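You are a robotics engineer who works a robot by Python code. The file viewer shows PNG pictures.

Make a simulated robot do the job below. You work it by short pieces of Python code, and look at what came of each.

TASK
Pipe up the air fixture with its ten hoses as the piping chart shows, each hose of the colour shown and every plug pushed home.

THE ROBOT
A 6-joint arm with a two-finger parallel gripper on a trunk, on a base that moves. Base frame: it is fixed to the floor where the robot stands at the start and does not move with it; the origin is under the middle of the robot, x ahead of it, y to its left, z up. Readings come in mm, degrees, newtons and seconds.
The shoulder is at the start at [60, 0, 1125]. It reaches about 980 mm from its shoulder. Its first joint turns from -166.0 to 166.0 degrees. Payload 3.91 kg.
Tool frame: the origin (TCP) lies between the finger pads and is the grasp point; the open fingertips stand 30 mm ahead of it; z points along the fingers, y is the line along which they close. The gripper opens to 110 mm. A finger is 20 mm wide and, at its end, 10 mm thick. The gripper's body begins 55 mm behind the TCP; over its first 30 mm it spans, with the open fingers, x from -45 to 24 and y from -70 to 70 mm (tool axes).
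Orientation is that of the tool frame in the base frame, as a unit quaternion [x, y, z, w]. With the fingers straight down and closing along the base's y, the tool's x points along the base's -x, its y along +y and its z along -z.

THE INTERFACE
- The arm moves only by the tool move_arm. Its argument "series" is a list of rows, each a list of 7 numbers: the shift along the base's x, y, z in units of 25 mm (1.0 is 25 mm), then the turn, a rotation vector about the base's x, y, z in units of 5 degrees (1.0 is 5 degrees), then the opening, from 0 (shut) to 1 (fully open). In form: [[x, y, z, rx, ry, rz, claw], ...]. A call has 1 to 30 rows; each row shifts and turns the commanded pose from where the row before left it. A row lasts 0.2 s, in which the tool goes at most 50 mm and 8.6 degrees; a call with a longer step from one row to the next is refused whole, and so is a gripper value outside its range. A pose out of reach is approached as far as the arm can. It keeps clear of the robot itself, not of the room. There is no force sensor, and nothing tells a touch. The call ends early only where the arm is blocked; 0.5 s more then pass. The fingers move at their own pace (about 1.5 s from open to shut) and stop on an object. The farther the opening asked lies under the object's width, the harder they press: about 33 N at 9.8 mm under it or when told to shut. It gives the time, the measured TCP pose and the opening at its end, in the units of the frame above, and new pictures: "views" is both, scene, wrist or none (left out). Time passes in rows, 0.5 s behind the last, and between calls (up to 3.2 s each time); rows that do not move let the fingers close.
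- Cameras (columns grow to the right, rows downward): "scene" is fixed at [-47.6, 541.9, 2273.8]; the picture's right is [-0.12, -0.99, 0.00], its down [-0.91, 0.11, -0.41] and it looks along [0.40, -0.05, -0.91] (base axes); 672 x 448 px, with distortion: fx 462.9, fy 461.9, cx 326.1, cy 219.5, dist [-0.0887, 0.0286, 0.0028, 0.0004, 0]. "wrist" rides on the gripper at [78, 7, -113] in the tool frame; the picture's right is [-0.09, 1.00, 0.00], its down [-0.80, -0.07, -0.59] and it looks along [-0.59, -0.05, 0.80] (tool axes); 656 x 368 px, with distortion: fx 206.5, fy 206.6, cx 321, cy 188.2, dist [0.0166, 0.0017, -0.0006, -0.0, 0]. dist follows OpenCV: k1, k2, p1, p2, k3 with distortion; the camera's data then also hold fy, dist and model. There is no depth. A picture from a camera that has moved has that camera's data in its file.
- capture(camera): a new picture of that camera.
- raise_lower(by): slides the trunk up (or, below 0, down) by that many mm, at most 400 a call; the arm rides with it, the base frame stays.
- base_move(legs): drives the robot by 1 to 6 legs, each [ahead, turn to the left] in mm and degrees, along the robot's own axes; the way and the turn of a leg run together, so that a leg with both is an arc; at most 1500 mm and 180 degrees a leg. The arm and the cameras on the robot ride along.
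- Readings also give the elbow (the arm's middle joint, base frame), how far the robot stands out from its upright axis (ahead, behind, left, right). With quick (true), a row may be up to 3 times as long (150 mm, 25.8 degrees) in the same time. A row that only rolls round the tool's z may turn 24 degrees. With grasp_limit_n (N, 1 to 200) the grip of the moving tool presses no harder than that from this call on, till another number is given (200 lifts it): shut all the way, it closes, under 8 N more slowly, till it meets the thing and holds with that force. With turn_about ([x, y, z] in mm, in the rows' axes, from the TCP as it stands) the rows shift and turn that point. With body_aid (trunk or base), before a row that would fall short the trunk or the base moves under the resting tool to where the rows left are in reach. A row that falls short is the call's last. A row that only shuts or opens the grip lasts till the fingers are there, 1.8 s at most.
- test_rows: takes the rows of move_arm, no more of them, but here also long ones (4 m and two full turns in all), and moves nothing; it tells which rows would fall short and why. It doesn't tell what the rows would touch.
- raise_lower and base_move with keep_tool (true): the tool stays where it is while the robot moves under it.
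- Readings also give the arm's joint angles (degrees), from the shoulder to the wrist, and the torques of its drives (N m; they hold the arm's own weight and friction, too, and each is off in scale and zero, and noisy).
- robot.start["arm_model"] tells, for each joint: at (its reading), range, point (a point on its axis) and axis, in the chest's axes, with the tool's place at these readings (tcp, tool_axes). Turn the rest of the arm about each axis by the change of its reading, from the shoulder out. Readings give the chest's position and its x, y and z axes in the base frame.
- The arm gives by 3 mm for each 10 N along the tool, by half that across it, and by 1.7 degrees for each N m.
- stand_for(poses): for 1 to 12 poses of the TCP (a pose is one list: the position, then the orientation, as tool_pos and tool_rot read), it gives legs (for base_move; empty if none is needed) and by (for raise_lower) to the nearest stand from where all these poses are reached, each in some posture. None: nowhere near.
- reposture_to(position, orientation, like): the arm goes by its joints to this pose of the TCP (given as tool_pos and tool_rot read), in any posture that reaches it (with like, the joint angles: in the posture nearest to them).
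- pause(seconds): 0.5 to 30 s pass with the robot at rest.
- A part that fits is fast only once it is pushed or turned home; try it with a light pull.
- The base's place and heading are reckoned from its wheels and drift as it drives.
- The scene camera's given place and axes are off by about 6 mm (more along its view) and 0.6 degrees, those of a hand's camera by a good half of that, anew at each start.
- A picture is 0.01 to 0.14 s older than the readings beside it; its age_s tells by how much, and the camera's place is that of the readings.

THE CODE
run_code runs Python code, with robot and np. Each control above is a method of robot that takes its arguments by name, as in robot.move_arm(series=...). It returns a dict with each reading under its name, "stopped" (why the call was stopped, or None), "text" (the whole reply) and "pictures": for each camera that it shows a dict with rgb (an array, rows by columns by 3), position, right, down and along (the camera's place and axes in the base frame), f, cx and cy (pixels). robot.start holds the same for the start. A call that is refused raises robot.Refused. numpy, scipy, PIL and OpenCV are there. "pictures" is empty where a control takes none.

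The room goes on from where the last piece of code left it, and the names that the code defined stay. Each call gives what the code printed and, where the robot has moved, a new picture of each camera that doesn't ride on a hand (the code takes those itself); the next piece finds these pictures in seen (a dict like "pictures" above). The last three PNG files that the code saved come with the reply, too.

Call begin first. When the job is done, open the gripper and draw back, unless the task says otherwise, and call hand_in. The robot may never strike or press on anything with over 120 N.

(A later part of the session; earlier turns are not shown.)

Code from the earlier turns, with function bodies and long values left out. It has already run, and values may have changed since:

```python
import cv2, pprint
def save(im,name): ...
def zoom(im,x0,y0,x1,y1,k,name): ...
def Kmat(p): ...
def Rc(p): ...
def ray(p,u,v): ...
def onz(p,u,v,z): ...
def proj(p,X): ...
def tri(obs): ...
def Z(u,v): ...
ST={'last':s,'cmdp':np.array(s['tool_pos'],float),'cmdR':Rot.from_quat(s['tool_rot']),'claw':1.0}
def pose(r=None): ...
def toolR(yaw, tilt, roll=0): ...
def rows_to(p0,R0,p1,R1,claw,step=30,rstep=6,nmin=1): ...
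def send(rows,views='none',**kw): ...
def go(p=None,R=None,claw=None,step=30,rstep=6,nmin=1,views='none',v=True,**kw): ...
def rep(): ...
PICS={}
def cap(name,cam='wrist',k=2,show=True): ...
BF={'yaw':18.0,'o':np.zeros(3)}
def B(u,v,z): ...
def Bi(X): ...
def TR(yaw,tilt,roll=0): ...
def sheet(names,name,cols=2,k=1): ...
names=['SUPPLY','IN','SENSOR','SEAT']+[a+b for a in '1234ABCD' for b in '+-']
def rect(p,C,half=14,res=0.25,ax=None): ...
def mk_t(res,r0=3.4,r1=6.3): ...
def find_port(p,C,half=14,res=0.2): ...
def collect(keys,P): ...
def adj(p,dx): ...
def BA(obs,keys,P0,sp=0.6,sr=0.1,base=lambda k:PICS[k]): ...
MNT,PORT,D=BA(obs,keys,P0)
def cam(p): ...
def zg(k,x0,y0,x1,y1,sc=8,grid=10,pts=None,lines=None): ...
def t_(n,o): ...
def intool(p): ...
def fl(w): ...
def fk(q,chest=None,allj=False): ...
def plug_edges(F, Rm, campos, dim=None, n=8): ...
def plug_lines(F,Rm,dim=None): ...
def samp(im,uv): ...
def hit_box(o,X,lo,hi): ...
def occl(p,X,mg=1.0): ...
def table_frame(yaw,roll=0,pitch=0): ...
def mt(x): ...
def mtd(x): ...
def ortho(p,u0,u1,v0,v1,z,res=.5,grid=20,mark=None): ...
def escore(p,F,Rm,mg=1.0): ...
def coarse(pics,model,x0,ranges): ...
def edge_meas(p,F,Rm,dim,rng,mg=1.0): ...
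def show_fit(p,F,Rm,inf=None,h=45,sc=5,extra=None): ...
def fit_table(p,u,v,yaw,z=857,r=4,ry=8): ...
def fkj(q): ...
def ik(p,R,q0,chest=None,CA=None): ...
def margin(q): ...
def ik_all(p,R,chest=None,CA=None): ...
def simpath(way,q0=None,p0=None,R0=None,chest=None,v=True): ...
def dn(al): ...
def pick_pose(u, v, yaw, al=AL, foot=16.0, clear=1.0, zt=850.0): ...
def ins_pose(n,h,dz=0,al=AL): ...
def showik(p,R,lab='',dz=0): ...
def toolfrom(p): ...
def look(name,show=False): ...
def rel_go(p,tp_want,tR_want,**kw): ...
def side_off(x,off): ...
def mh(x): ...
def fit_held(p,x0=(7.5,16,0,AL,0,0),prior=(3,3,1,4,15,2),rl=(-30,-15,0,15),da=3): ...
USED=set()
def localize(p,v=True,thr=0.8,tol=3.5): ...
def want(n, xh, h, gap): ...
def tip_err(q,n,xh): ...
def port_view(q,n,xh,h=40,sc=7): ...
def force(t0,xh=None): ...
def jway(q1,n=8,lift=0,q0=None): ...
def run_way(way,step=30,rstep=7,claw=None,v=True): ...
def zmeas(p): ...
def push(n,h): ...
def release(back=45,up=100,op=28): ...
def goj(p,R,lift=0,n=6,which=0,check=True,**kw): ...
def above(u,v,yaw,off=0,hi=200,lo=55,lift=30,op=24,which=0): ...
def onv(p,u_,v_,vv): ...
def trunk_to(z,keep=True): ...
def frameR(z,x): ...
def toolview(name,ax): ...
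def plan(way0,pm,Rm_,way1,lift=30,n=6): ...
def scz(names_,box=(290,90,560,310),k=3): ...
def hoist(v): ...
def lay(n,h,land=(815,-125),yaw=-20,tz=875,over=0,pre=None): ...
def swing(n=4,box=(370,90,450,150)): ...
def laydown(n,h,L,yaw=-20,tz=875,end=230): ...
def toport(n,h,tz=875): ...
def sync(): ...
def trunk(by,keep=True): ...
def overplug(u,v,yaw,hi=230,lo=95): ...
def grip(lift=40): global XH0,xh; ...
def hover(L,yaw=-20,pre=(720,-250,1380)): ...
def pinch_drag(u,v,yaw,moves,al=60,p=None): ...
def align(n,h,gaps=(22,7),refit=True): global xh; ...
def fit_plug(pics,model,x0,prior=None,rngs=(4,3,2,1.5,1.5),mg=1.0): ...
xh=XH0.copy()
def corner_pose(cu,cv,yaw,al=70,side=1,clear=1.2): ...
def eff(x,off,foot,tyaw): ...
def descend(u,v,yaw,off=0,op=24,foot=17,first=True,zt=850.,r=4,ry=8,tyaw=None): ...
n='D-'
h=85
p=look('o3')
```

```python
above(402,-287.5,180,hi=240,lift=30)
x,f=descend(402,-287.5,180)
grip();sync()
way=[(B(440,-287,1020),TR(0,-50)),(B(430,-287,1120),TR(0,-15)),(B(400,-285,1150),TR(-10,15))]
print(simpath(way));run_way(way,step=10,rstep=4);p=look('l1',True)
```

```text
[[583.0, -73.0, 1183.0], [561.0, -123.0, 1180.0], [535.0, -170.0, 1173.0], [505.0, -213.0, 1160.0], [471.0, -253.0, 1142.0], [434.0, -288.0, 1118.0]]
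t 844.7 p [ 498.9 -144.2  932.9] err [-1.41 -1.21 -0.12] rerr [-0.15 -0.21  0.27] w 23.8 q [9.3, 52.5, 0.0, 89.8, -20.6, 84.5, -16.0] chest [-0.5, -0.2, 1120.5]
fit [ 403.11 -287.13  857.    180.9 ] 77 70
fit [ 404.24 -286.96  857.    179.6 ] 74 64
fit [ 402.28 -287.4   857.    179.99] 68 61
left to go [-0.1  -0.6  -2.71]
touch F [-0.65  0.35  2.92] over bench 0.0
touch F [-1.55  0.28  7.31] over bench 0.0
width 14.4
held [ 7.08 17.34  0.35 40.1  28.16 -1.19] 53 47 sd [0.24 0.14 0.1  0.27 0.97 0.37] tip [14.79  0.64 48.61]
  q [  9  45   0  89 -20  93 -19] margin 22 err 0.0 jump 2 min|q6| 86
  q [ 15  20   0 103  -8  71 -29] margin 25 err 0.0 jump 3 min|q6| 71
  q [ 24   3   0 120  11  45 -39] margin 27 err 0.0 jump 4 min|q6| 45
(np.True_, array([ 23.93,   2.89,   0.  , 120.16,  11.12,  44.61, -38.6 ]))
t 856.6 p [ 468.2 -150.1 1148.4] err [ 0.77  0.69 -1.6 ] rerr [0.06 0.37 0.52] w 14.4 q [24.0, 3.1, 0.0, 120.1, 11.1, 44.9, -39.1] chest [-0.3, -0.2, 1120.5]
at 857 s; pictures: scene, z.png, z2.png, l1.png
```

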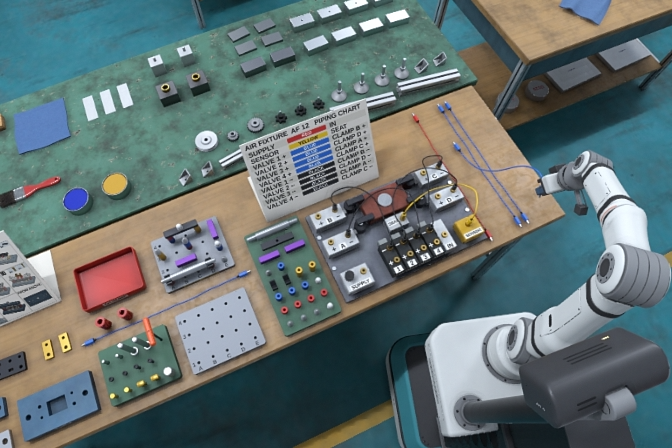

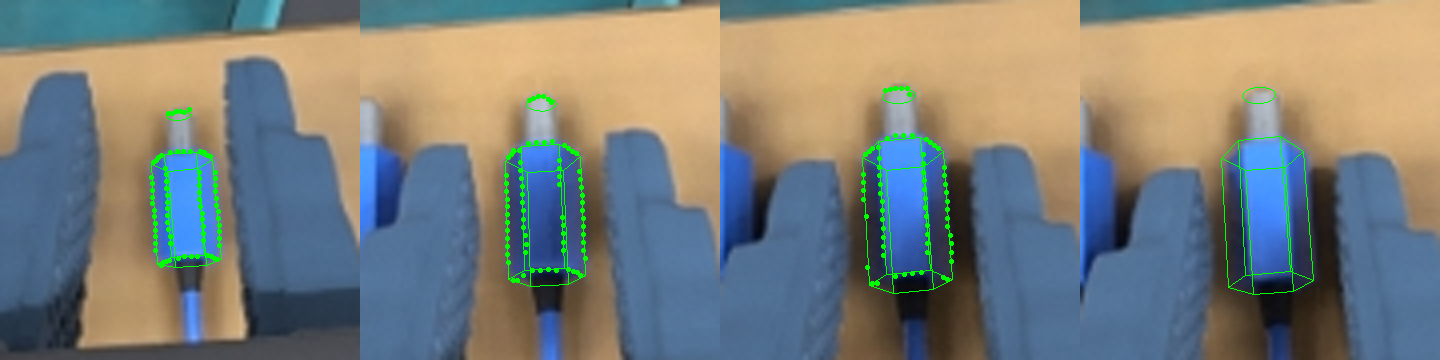

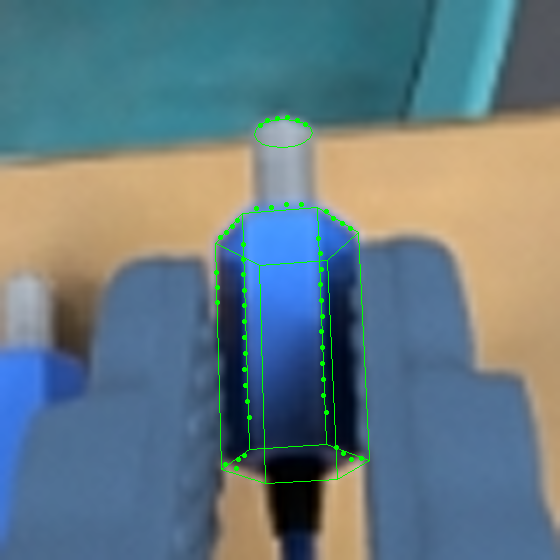

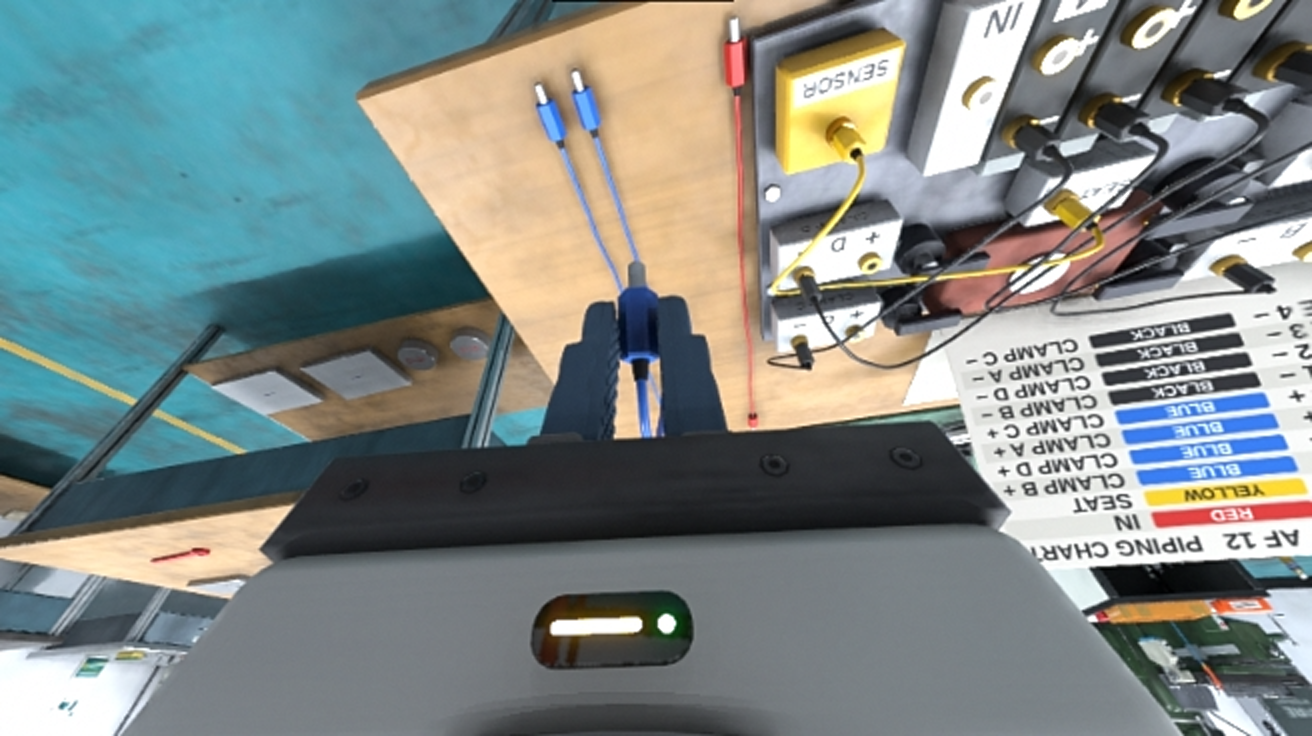

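```python
print(Bi(onz(seen['scene'],457.5,146.5,857)))
n='4+';h=-15
trunk_to(850)
pw,Rw=want(n,xh,h,55)
way=[(B(420,-170,1120),TR(-15,35)),(B(440,-60,1090),TR(-15,40)),(pw+[0,0,30],Rw),(pw,Rw)]
print(simpath(way));run_way(way,step=10,rstep=4);look('l2',True);e=align(n,h)
```

```text
[ 763.69 -285.64  857.  ]
t 861.1 p [ 466.7 -150.7 1149.5] err [0. 0. 0.] rerr [0. 0. 0.] w 14.4 q [24.0, -1.2, 0.0, 82.3, 7.8, 86.4, -31.7] chest [-0.2, -1.0, 853.3]
  q [  8 -19   0 108   7  57 -13] margin 34 err 0.0 jump 5 min|q6| 57
  q [-16 -22   0 117 -12  47  19] margin 30 err 0.0 jump 7 min|q6| 47
  q [-28 -23   0 124 -24  44  38] margin 23 err 0.0 jump 7 min|q6| 44
  q [-28 -22   0 128 -26  40  41] margin 19 err 0.0 jump 2 min|q6| 40
(np.True_, array([-28.09, -22.05,   0.  , 128.3 , -26.42,  39.75,  40.62]))
t 869.2 p [ 411.   121.4 1014.5] err [-2.   -0.04  0.18] rerr [-0.02 -0.02  0.11] w 14.4 q [-28.1, -22.2, 0.0, 128.5, -26.4, 39.7, 40.5] chest [-0.4, -1.0, 853.5]
width 14.4
held [ 7.02 17.59  0.18 40.12 27.51 -0.09] 47 45 tip [14.92  0.2  48.84]
tip change [ 0.12 -0.44  0.23]
gap 22 tip [ 1.   -0.51 21.76] ['1+', '2+', '3+', '4+']
gap 7 tip [ 0.05 -1.15  6.81] ['IN', '1+', '2+', '3+', '4+']
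again tip [0.28 0.25 5.94] ['IN', '1+', '2+', '3+', '4+']
at 872 s; pictures: scene, l2.png, z1.png
```

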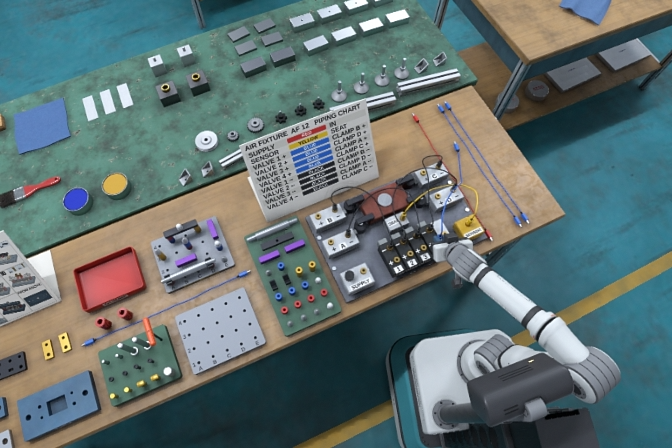

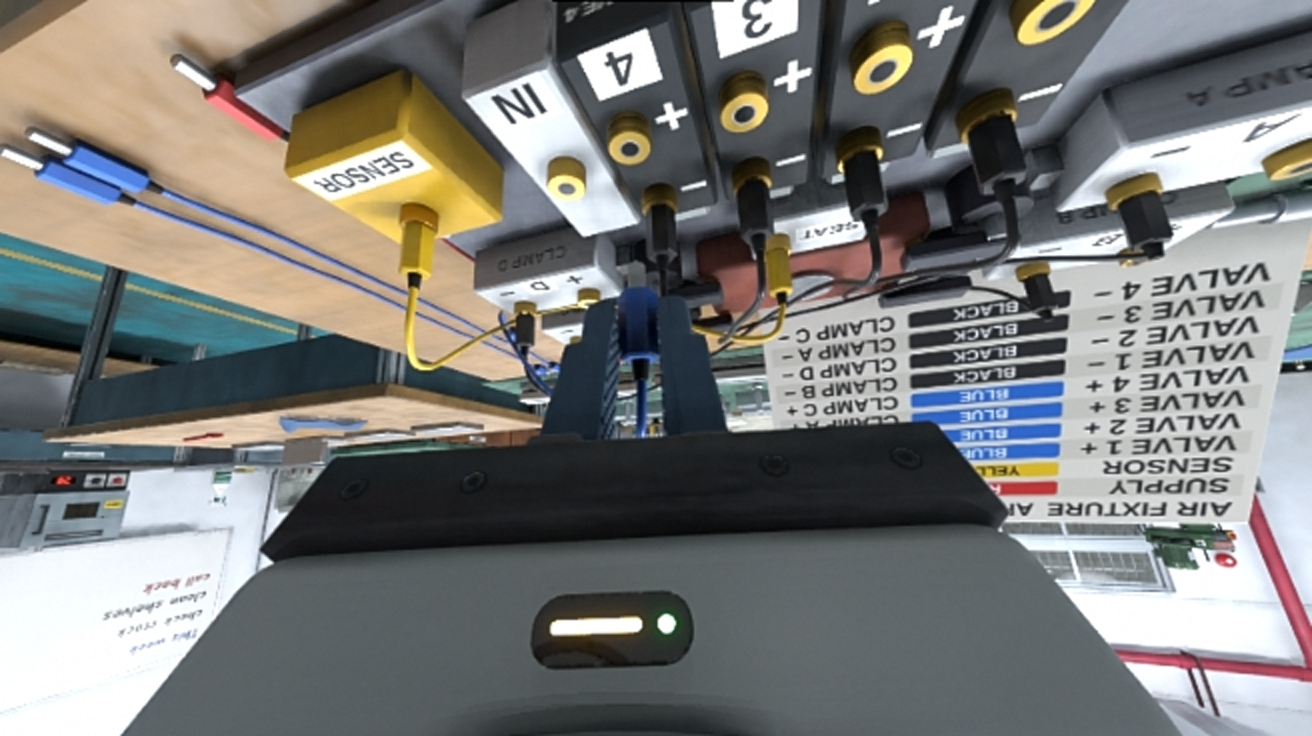

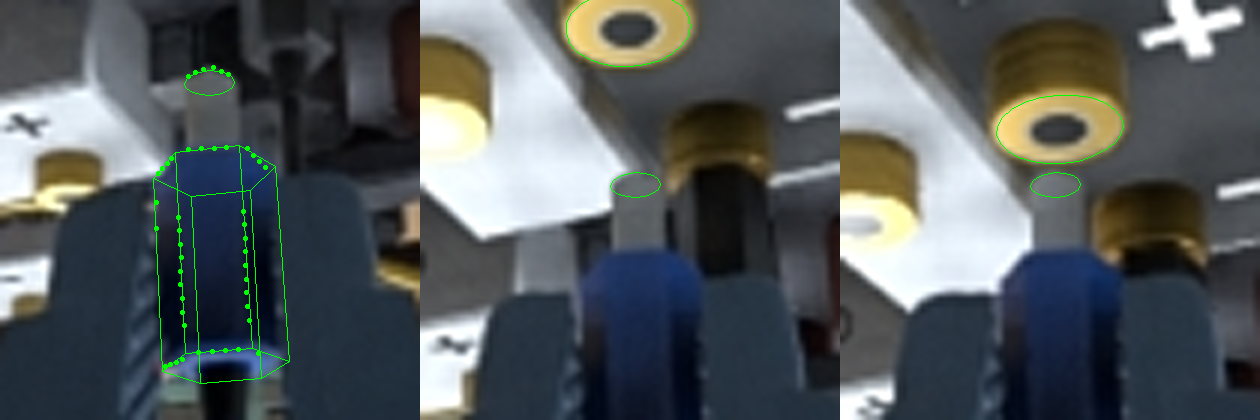

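```python
ok=push(n,h)
if ok:
    release();trunk_to(1125,False);cap('sc1','scene',show=False);save(zg('sc1',410,110,520,240,6,10),'z1.png')
    for yw in(-20,-10,-5,0,5): showik(*pick_pose(770,-287,yw),'yaw %d'%yw)
```

```text
cmd -4.5 tip [ 0.27  0.01 -3.31] F [0.56 0.05 2.03] w 14.4 3
cmd -20.0 tip [  0.09   0.21 -13.29] F [ 1.21 -3.5  12.26] w 14.4 2
cmd -10.8 tip [  0.4    0.26 -13.43] F [ 2.98  0.99 -7.44] w 14.4 2
cmd -17.3 tip [ -1.42   0.27 -12.63] F [ 3.64 -0.96  8.06] w 14.4 1
LATCHED
t 885.6 p [ 383.7  120.3 1304.2] err [0. 0. 0.] rerr [0. 0. 0.] w 28.6 q [-30.9, -26.8, 0.0, 128.3, -25.6, 45.0, 40.6] chest [-1.4, -0.4, 1123.1]
yaw -20 [([3, 57, 93, 178, 20, 1], -14), ([3, 57, 93, -2, -20, -179], -6)]
yaw -10 [([6, 57, 92, 149, 21, 20], 15), ([6, 57, 92, -31, -21, -160], 12)]
yaw -5 [([8, 58, 91, 136, 23, 29], 28), ([8, 58, 91, -44, -23, -151], 20)]
yaw 0 [([10, 58, 89, 123, 25, 36], 40), ([10, 58, 89, -57, -25, -144], 27)]
yaw 5 [([11, 59, 87, 113, 27, 42], 51), ([11, 59, 87, -67, -27, -138], 33)]
at 886 s; pictures: scene, z2.png, r1.png, z1.png
```

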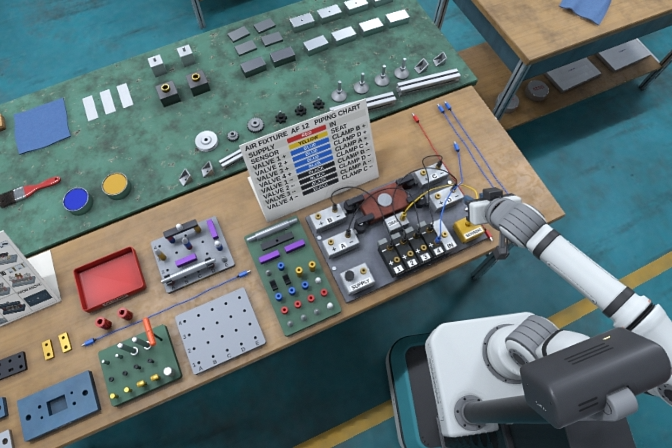

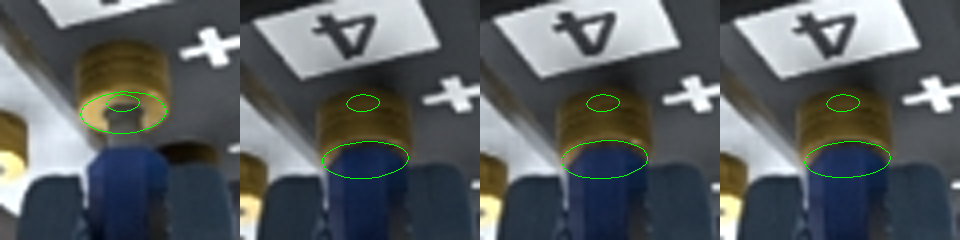

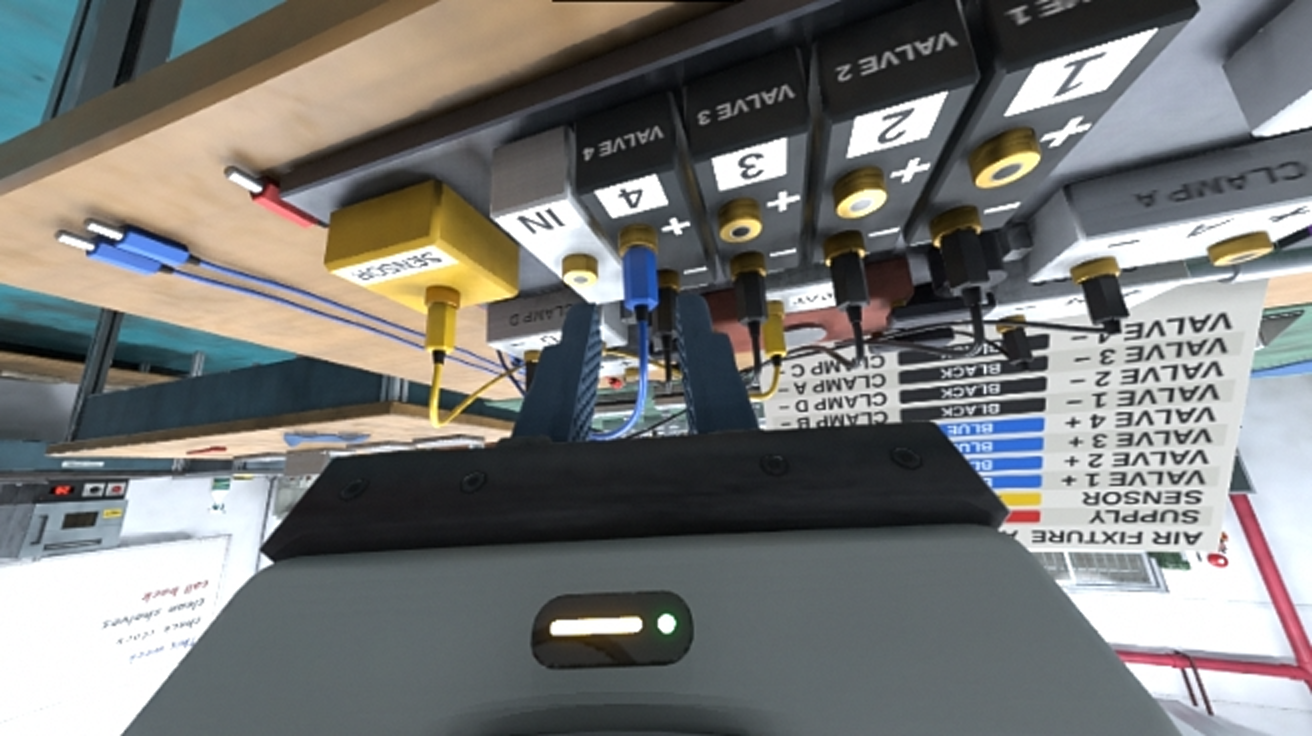

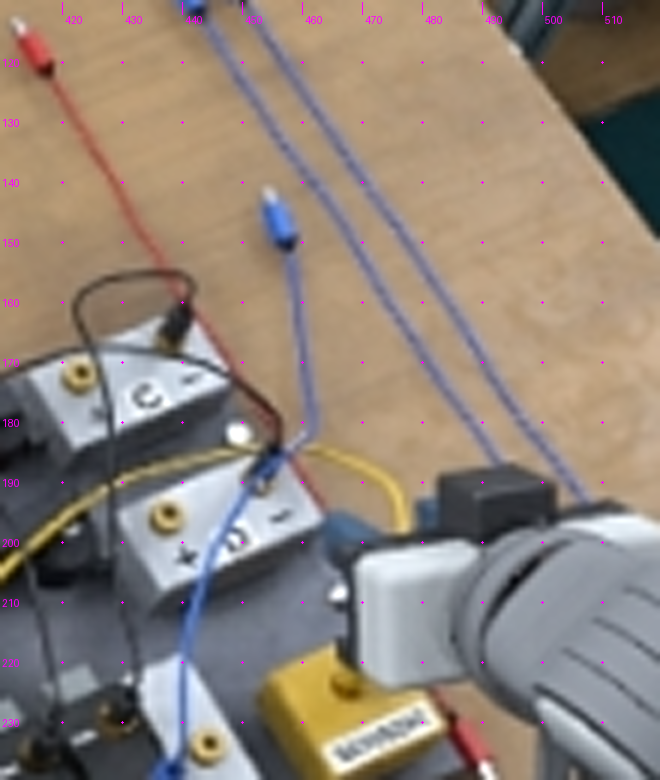

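```python
overplug(765,-289,2,lo=85)
```

```text
[([10, 58, 89, 119, 26, 38], 44), ([10, 58, 89, -61, -26, -142], 29)]
[[459.0, 4.0, 1285.0], [525.0, -8.0, 1265.0], [594.0, -43.0, 1240.0], [658.0, -104.0, 1207.0], [707.0, -188.0, 1164.0], [733.0, -290.0, 1108.0]]
t 894.4 p [786.6 -54.7 963.8] err [-0.1   0.23  0.78] rerr [ 0.16 -0.55 -0.12] w 23.6 q [10.6, 48.7, 0.0, 92.4, 107.6, 23.9, 50.6] chest [-1.3, -0.4, 1123.1]
at 894 s; pictures: scene, z.png
```

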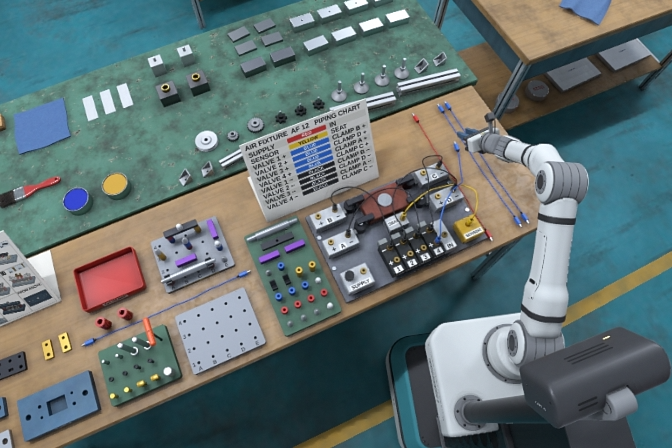

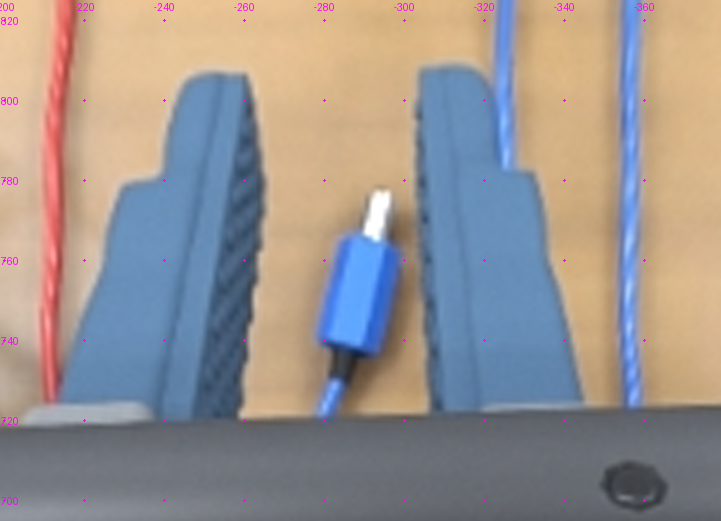

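```python
pp,pR=pick_pose(*eff([764.5,-291.5,0,-12],0,17,-5));go(pp+[0,0,55],pR,claw=26/110,step=10,rstep=3)
x,f=descend(764.5,-291.5,-12,op=26,tyaw=-5)
grip()
n='C+';h=-105
pw,Rw=want(n,xh,h,70);showik(pw,Rw)
way=plan([(B(730,-275,1050),TR(185,-50))],B(770,-130,1110),Rw,[(B(760,-20,1110),Rw),(B(705,-30,1100),Rw),(pw+[0,0,50],Rw),(pw,Rw)],lift=50)
```

```text
t 895.9 p [784.9 -51.5 931.6] err [-0.67  0.2  -1.42] rerr [ 0.17 -0.33 -0.12] w 25.3 q [8.6, 51.0, 0.0, 94.0, 128.8, 20.8, 35.6] chest [-1.1, -0.4, 1123.1]
fit [ 764.38 -291.11  857.    -13.03] 77 74
fit [ 763.16 -291.06  857.    -13.21] 76 69
fit [ 763.61 -290.47  857.    -13.19] 74 66
left to go [-0.01 -0.64 -2.17]
touch F [-0.29  2.97  5.03] over bench 0.4
width 14.6
held [ 7.   17.53  0.26 39.97 27.58 -1.07] 49 46 sd [0.24 0.15 0.11 0.28 1.01 0.46] tip [14.83  0.52 48.83]
 [([-23, 52, 69, -38, 79, 124], 35), ([-23, 52, 69, 142, -79, -56], 21)]
[[730, -275, 1050], [770, -199, 1083], [778, -141, 1089], [773, -113, 1083], [768, -114, 1078], [769, -126, 1086], [770, -130, 1110], [760, -20, 1110], [705, -30, 1100], [693, -82, 1080], [693, -82, 1030]]
ok True [-23.  52.   0.  69. -38.  79. 124.]
at 901 s; pictures: scene, z.png, z2.png
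```

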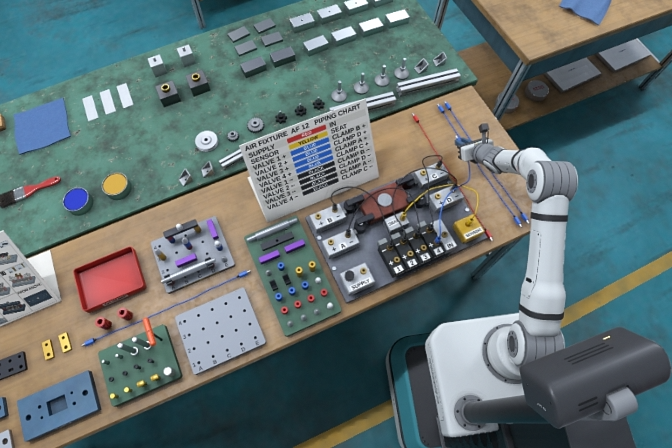

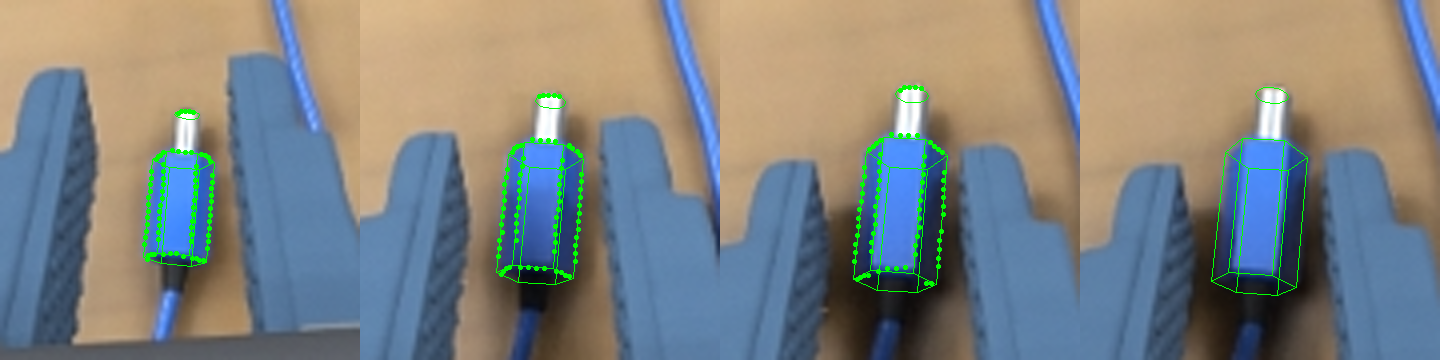

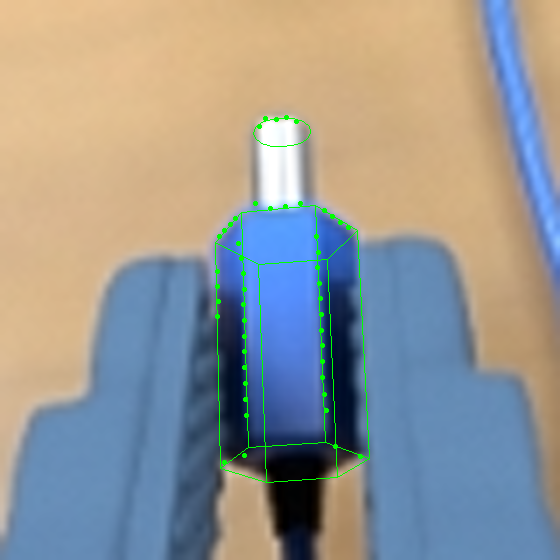

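```python
way=plan([(B(715,-268,1040),TR(185,-50))],B(750,-125,1100),Rw,[(B(745,-10,1100),Rw),(B(700,-20,1095),Rw),(pw+[0,0,45],Rw),(pw,Rw)],lift=45)
run_way(way[:8],step=15,rstep=6);cap('sc1','scene',show=False);run_way(way[8:],step=12);look('k5',True);cap('sc2','scene',show=False);scz(['sc1','sc2'])
```

```text
[[715, -268, 1040], [750, -188, 1070], [754, -127, 1076], [744, -97, 1068], [736, -98, 1062], [739, -114, 1071], [750, -125, 1100], [745, -10, 1100], [700, -20, 1095], [693, -82, 1075], [693, -82, 1030]]
ok True [-23.  52.   0.  69. -38.  79. 124.]
t 911.3 p [ 714.   216.7 1100.1] err [0.81 1.09 0.1 ] rerr [ 0.47 -0.07  0.09] w 14.6 q [-28.1, 59.9, 0.0, 41.1, -35.2, 97.3, 116.5] chest [-1.4, -0.0, 1123.1]
t 914.4 p [ 686.1  131.1 1031.1] err [ 0.71 -0.23  1.2 ] rerr [ 0.45 -0.1   0.01] w 14.6 q [-22.8, 51.4, 0.0, 69.0, -37.4, 78.6, 124.0] chest [-1.0, -0.3, 1123.1]
at 914 s; pictures: scene, k5.png, z.png
```

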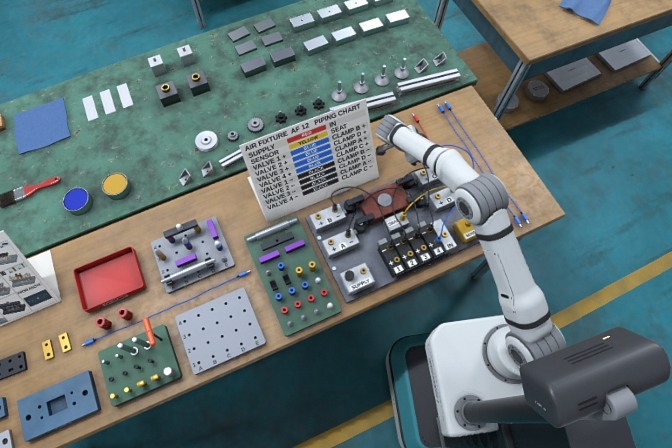

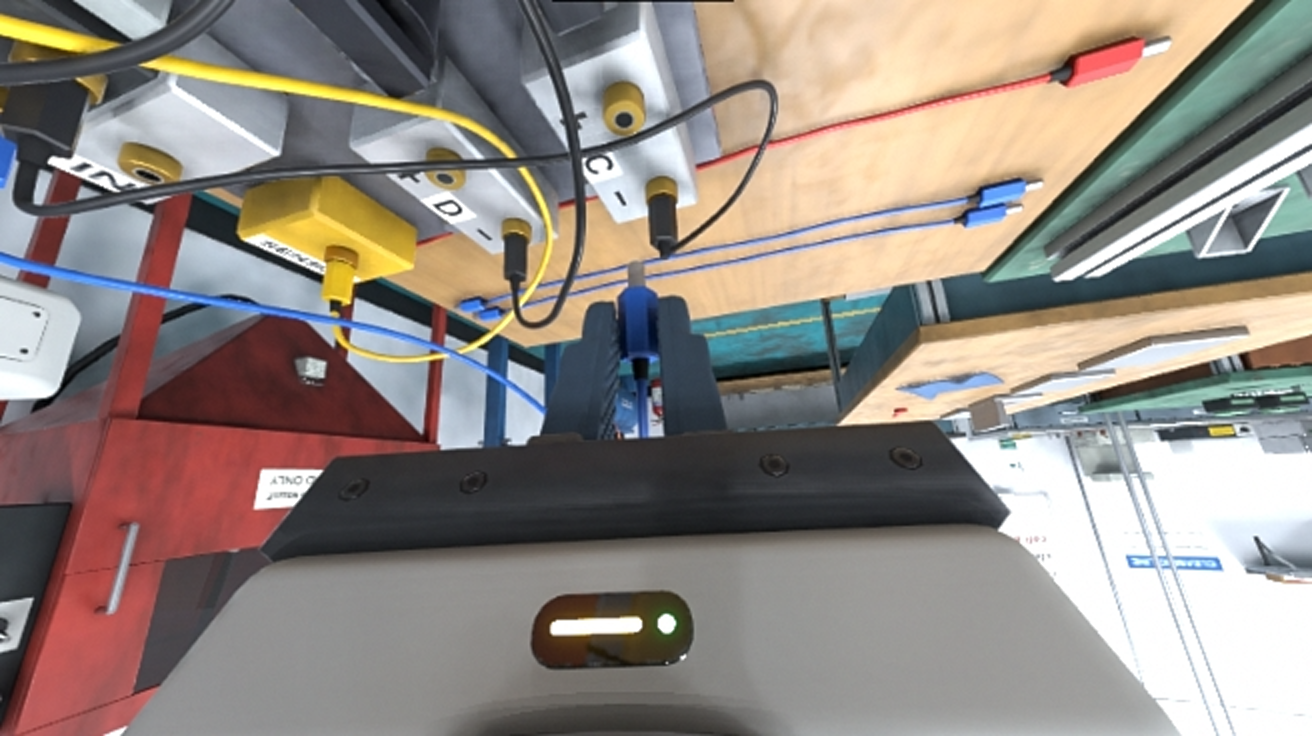

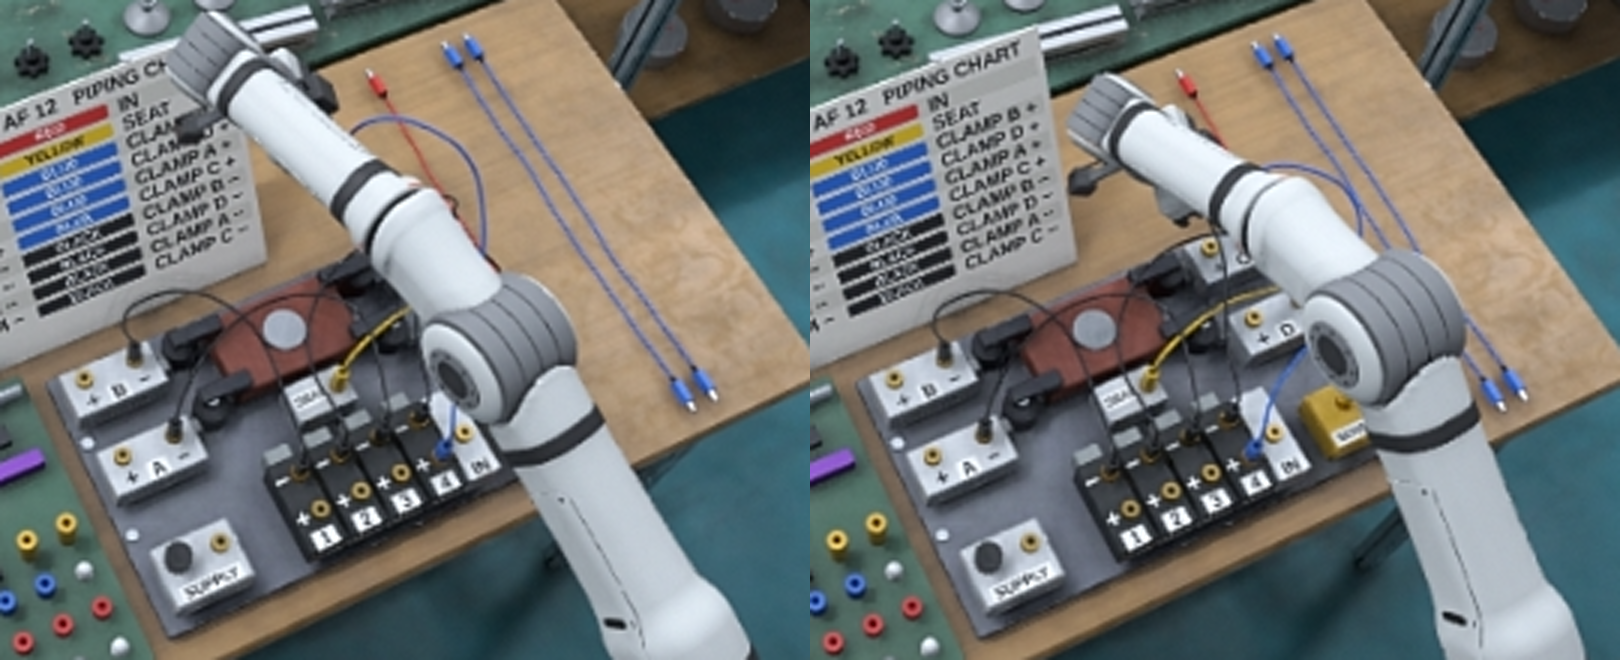

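```python
e=align(n,h,gaps=(40,22,7));save(cv2.resize(PICS['al']['rgb'],None,fx=2,fy=2,interpolation=cv2.INTER_CUBIC),'z.png')
```

```text
width 14.6
held [ 7.06 17.65  0.08 40.15 27.07 -0.19] 50 47 tip [14.99  0.12 48.86]
tip change [ 0.16 -0.4   0.03]
gap 40 tip [-1.23  1.22 40.2 ] ['IN', 'C+']
gap 22 tip [ 0.08 -0.6  21.76] ['IN', 'C+']
gap 7 tip [ 0.15 -0.45  6.  ] ['C+', 'D+']
at 918 s; pictures: scene, z1.png, z.png
```

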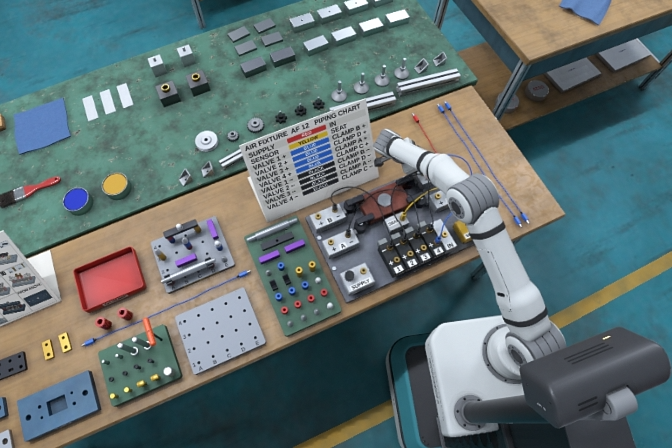

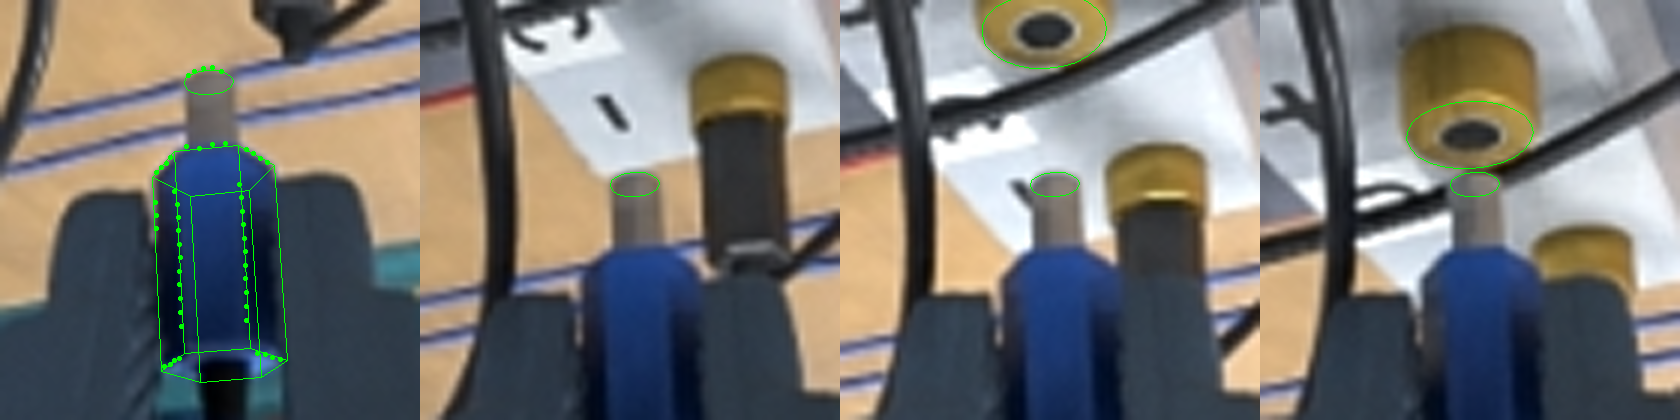

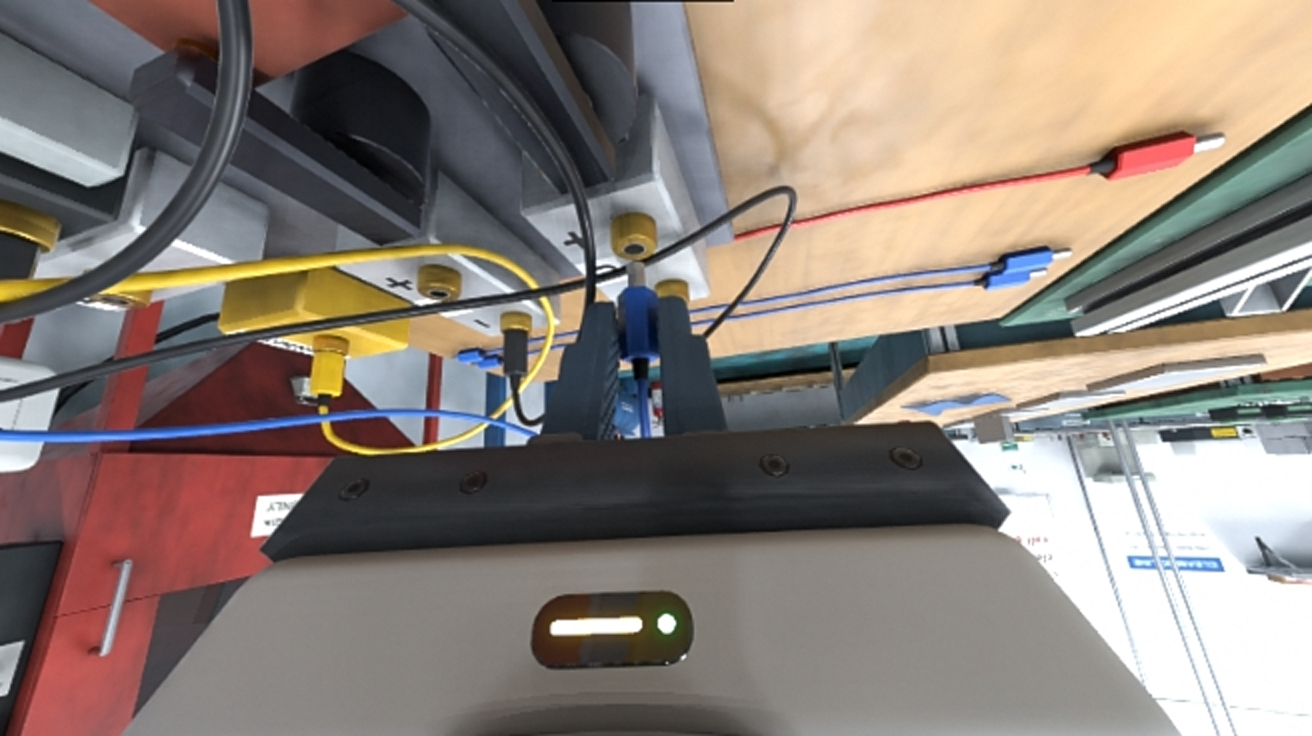

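```python
ok=push(n,h)
if ok:
    release(up=150);cap('sc1','scene',show=False)
    above(400,-326,180,off=-2,hi=250,lift=30)
    x,f=descend(400,-326,180,off=-2)
```

```text
cmd -4.5 tip [ 1.2  -0.44 -1.43] F [-0.78 -0.32  2.34] w 14.6 1
cmd 7.0 tip [1.32 0.85 9.48] F [ 0.38 -0.12  0.1 ] w 14.6 1
NOT ENTERED
at 920 s; pictures: scene, z2.png
```

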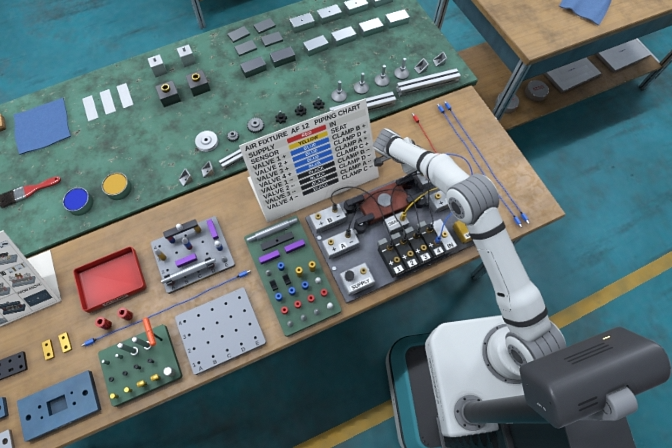

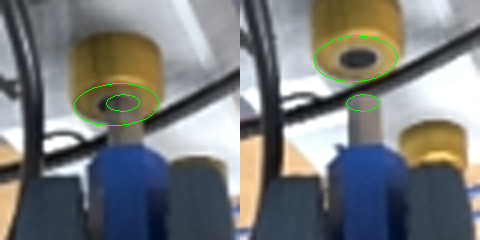

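```python
def push(n,h):
    q=ST['q'];e0=tip_err(q,n,xh);t0=np.array(ST['last']['joint torques']);ims=[]
    c0=ST['cmdp']-(B(e0[0],e0[1],0)-BF['o'])*.7-[0,0,e0[2]];USED.add(n);ST['c0']=c0;ST['t0']=t0
    def to(g,st):
        go(c0+[0,0,g],step=st,v=False);q=localize(look('i'),False);e=tip_err(q,n,xh);f=force(t0,xh)
        print('cmd %.1f'%g,'tip',e,'F',f,'w',ST['last']['width'],len(q['nloc']));ims.append(port_view(q,n,xh,30,4));save(np.hstack(ims),'z2.png');return e,f
    e,f=to(-4.5,2)
    if e[2]>-2.3 and f[2]<6: e,f=to(-6.5,2)
    if e[2]>-2.3 or f[2]>8:
        to(7,3);USED.discard(n);print('NOT ENTERED');return False
    e,f=to(-20.5,1.5)
    if (e[2]>-12.4 and f[2]<22) or f[2]<12.5: e,f=to(-23,1.5)
    if e[2]>-11.8: print('NOT HOME');to(e[2]-1,2);return False
    d=-13.3
    e2,f2=to(d+2.5,2.5)
    if f2[2]>-4: e2,f2=to(d+4,2.5)
    ok=f2[2]<-4 and e2[2]<-11.8
    to(d-4,2.5);go(c0+[0,0,d-.5],step=2.5,v=False);print('LATCHED' if ok else 'PULL TEST UNCLEAR');return ok
e=align(n,h,gaps=(8,7),refit=False)
ok=push(n,h)
```

```text
width 14.6
gap 8 tip [-0.43 -0.53  6.93] ['D+']
gap 7 tip [-0.35 -0.57  7.14] ['D+']
again tip [0.21 0.16 7.38] ['IN', 'C+', 'D+']
cmd -4.5 tip [ 0.67  0.58 -3.51] F [-0.9   0.59  4.07] w 14.6 1
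cmd -20.5 tip [ -0.41   0.36 -13.4 ] F [-1.19 -1.81 19.91] w 14.6 0
cmd -10.8 tip [  0.3    0.94 -13.01] F [-0.32  0.41 -0.6 ] w 14.6 0
cmd -9.3 tip [ -0.08   1.04 -13.4 ] F [-0.98  0.95 -5.63] w 14.6 0
cmd -17.3 tip [  1.02   0.   -13.47] F [-2.08  0.08 11.05] w 14.6 0
LATCHED
at 928 s; pictures: scene, z1.png, z2.png
```

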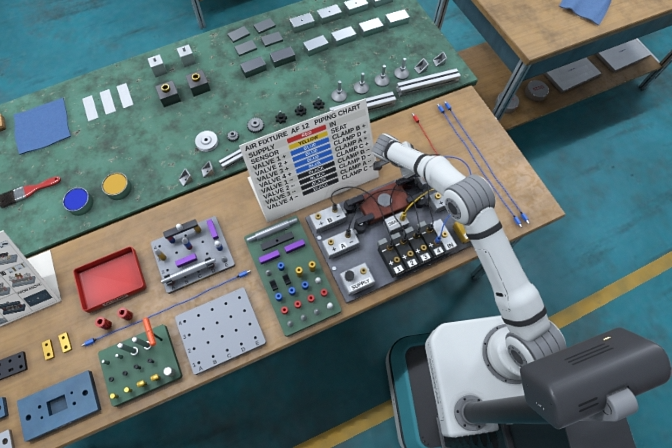

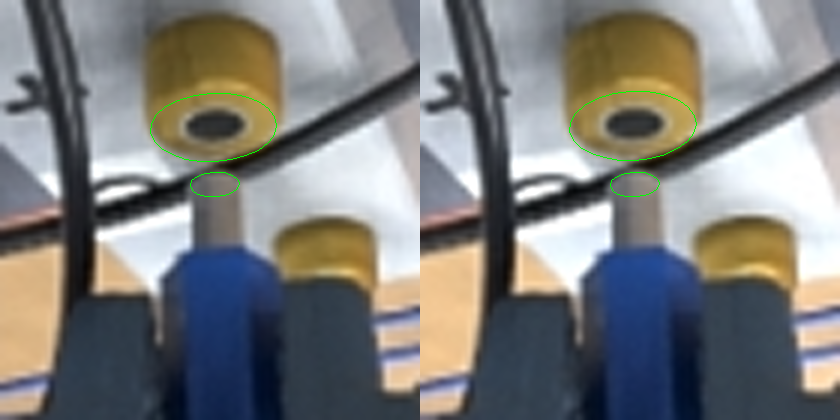

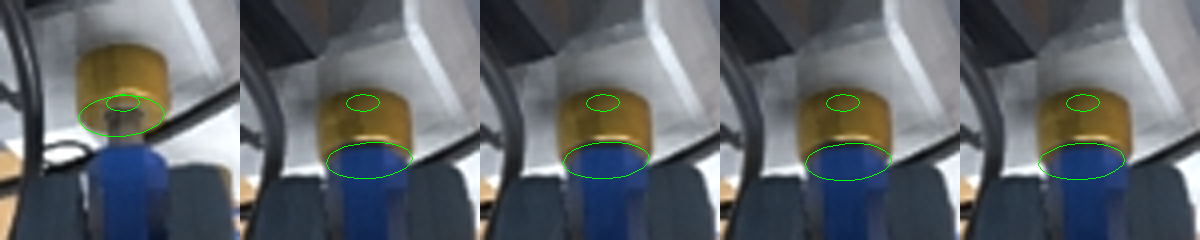

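```python
release(up=150);cap('sc1','scene',show=False)
above(400,-326,180,off=-2,hi=250,lift=30);cap('sc2','scene',show=False)
x,f=descend(400,-326,180,off=-2);scz(['sc1','sc2'])
```

```text
[[668.0, -117.0, 1142.0], [628.0, -174.0, 1150.0], [584.0, -224.0, 1153.0], [535.0, -266.0, 1150.0], [484.0, -299.0, 1142.0], [432.0, -324.0, 1128.0]]
t 940.2 p [ 510.6 -178.2  932.2] err [ 1.16  0.19 -0.82] rerr [-0.09  0.16 -0.04] w 23.5 q [12.3, 54.8, 0.0, 85.3, -22.4, 86.4, -18.6] chest [0.4, 0.1, 1123.9]
fit [ 400.91 -325.94  857.    180.27] 78 68
fit [ 401.3  -325.74  857.    180.05] 68 57
fit [ 400.65 -324.64  857.    179.41] 78 67
left to go [-1.2  -0.48 -3.45]
touch F [ 1.7  -0.72  7.09] over bench 0.1
at 943 s; pictures: scene, r1.png, z.png
```

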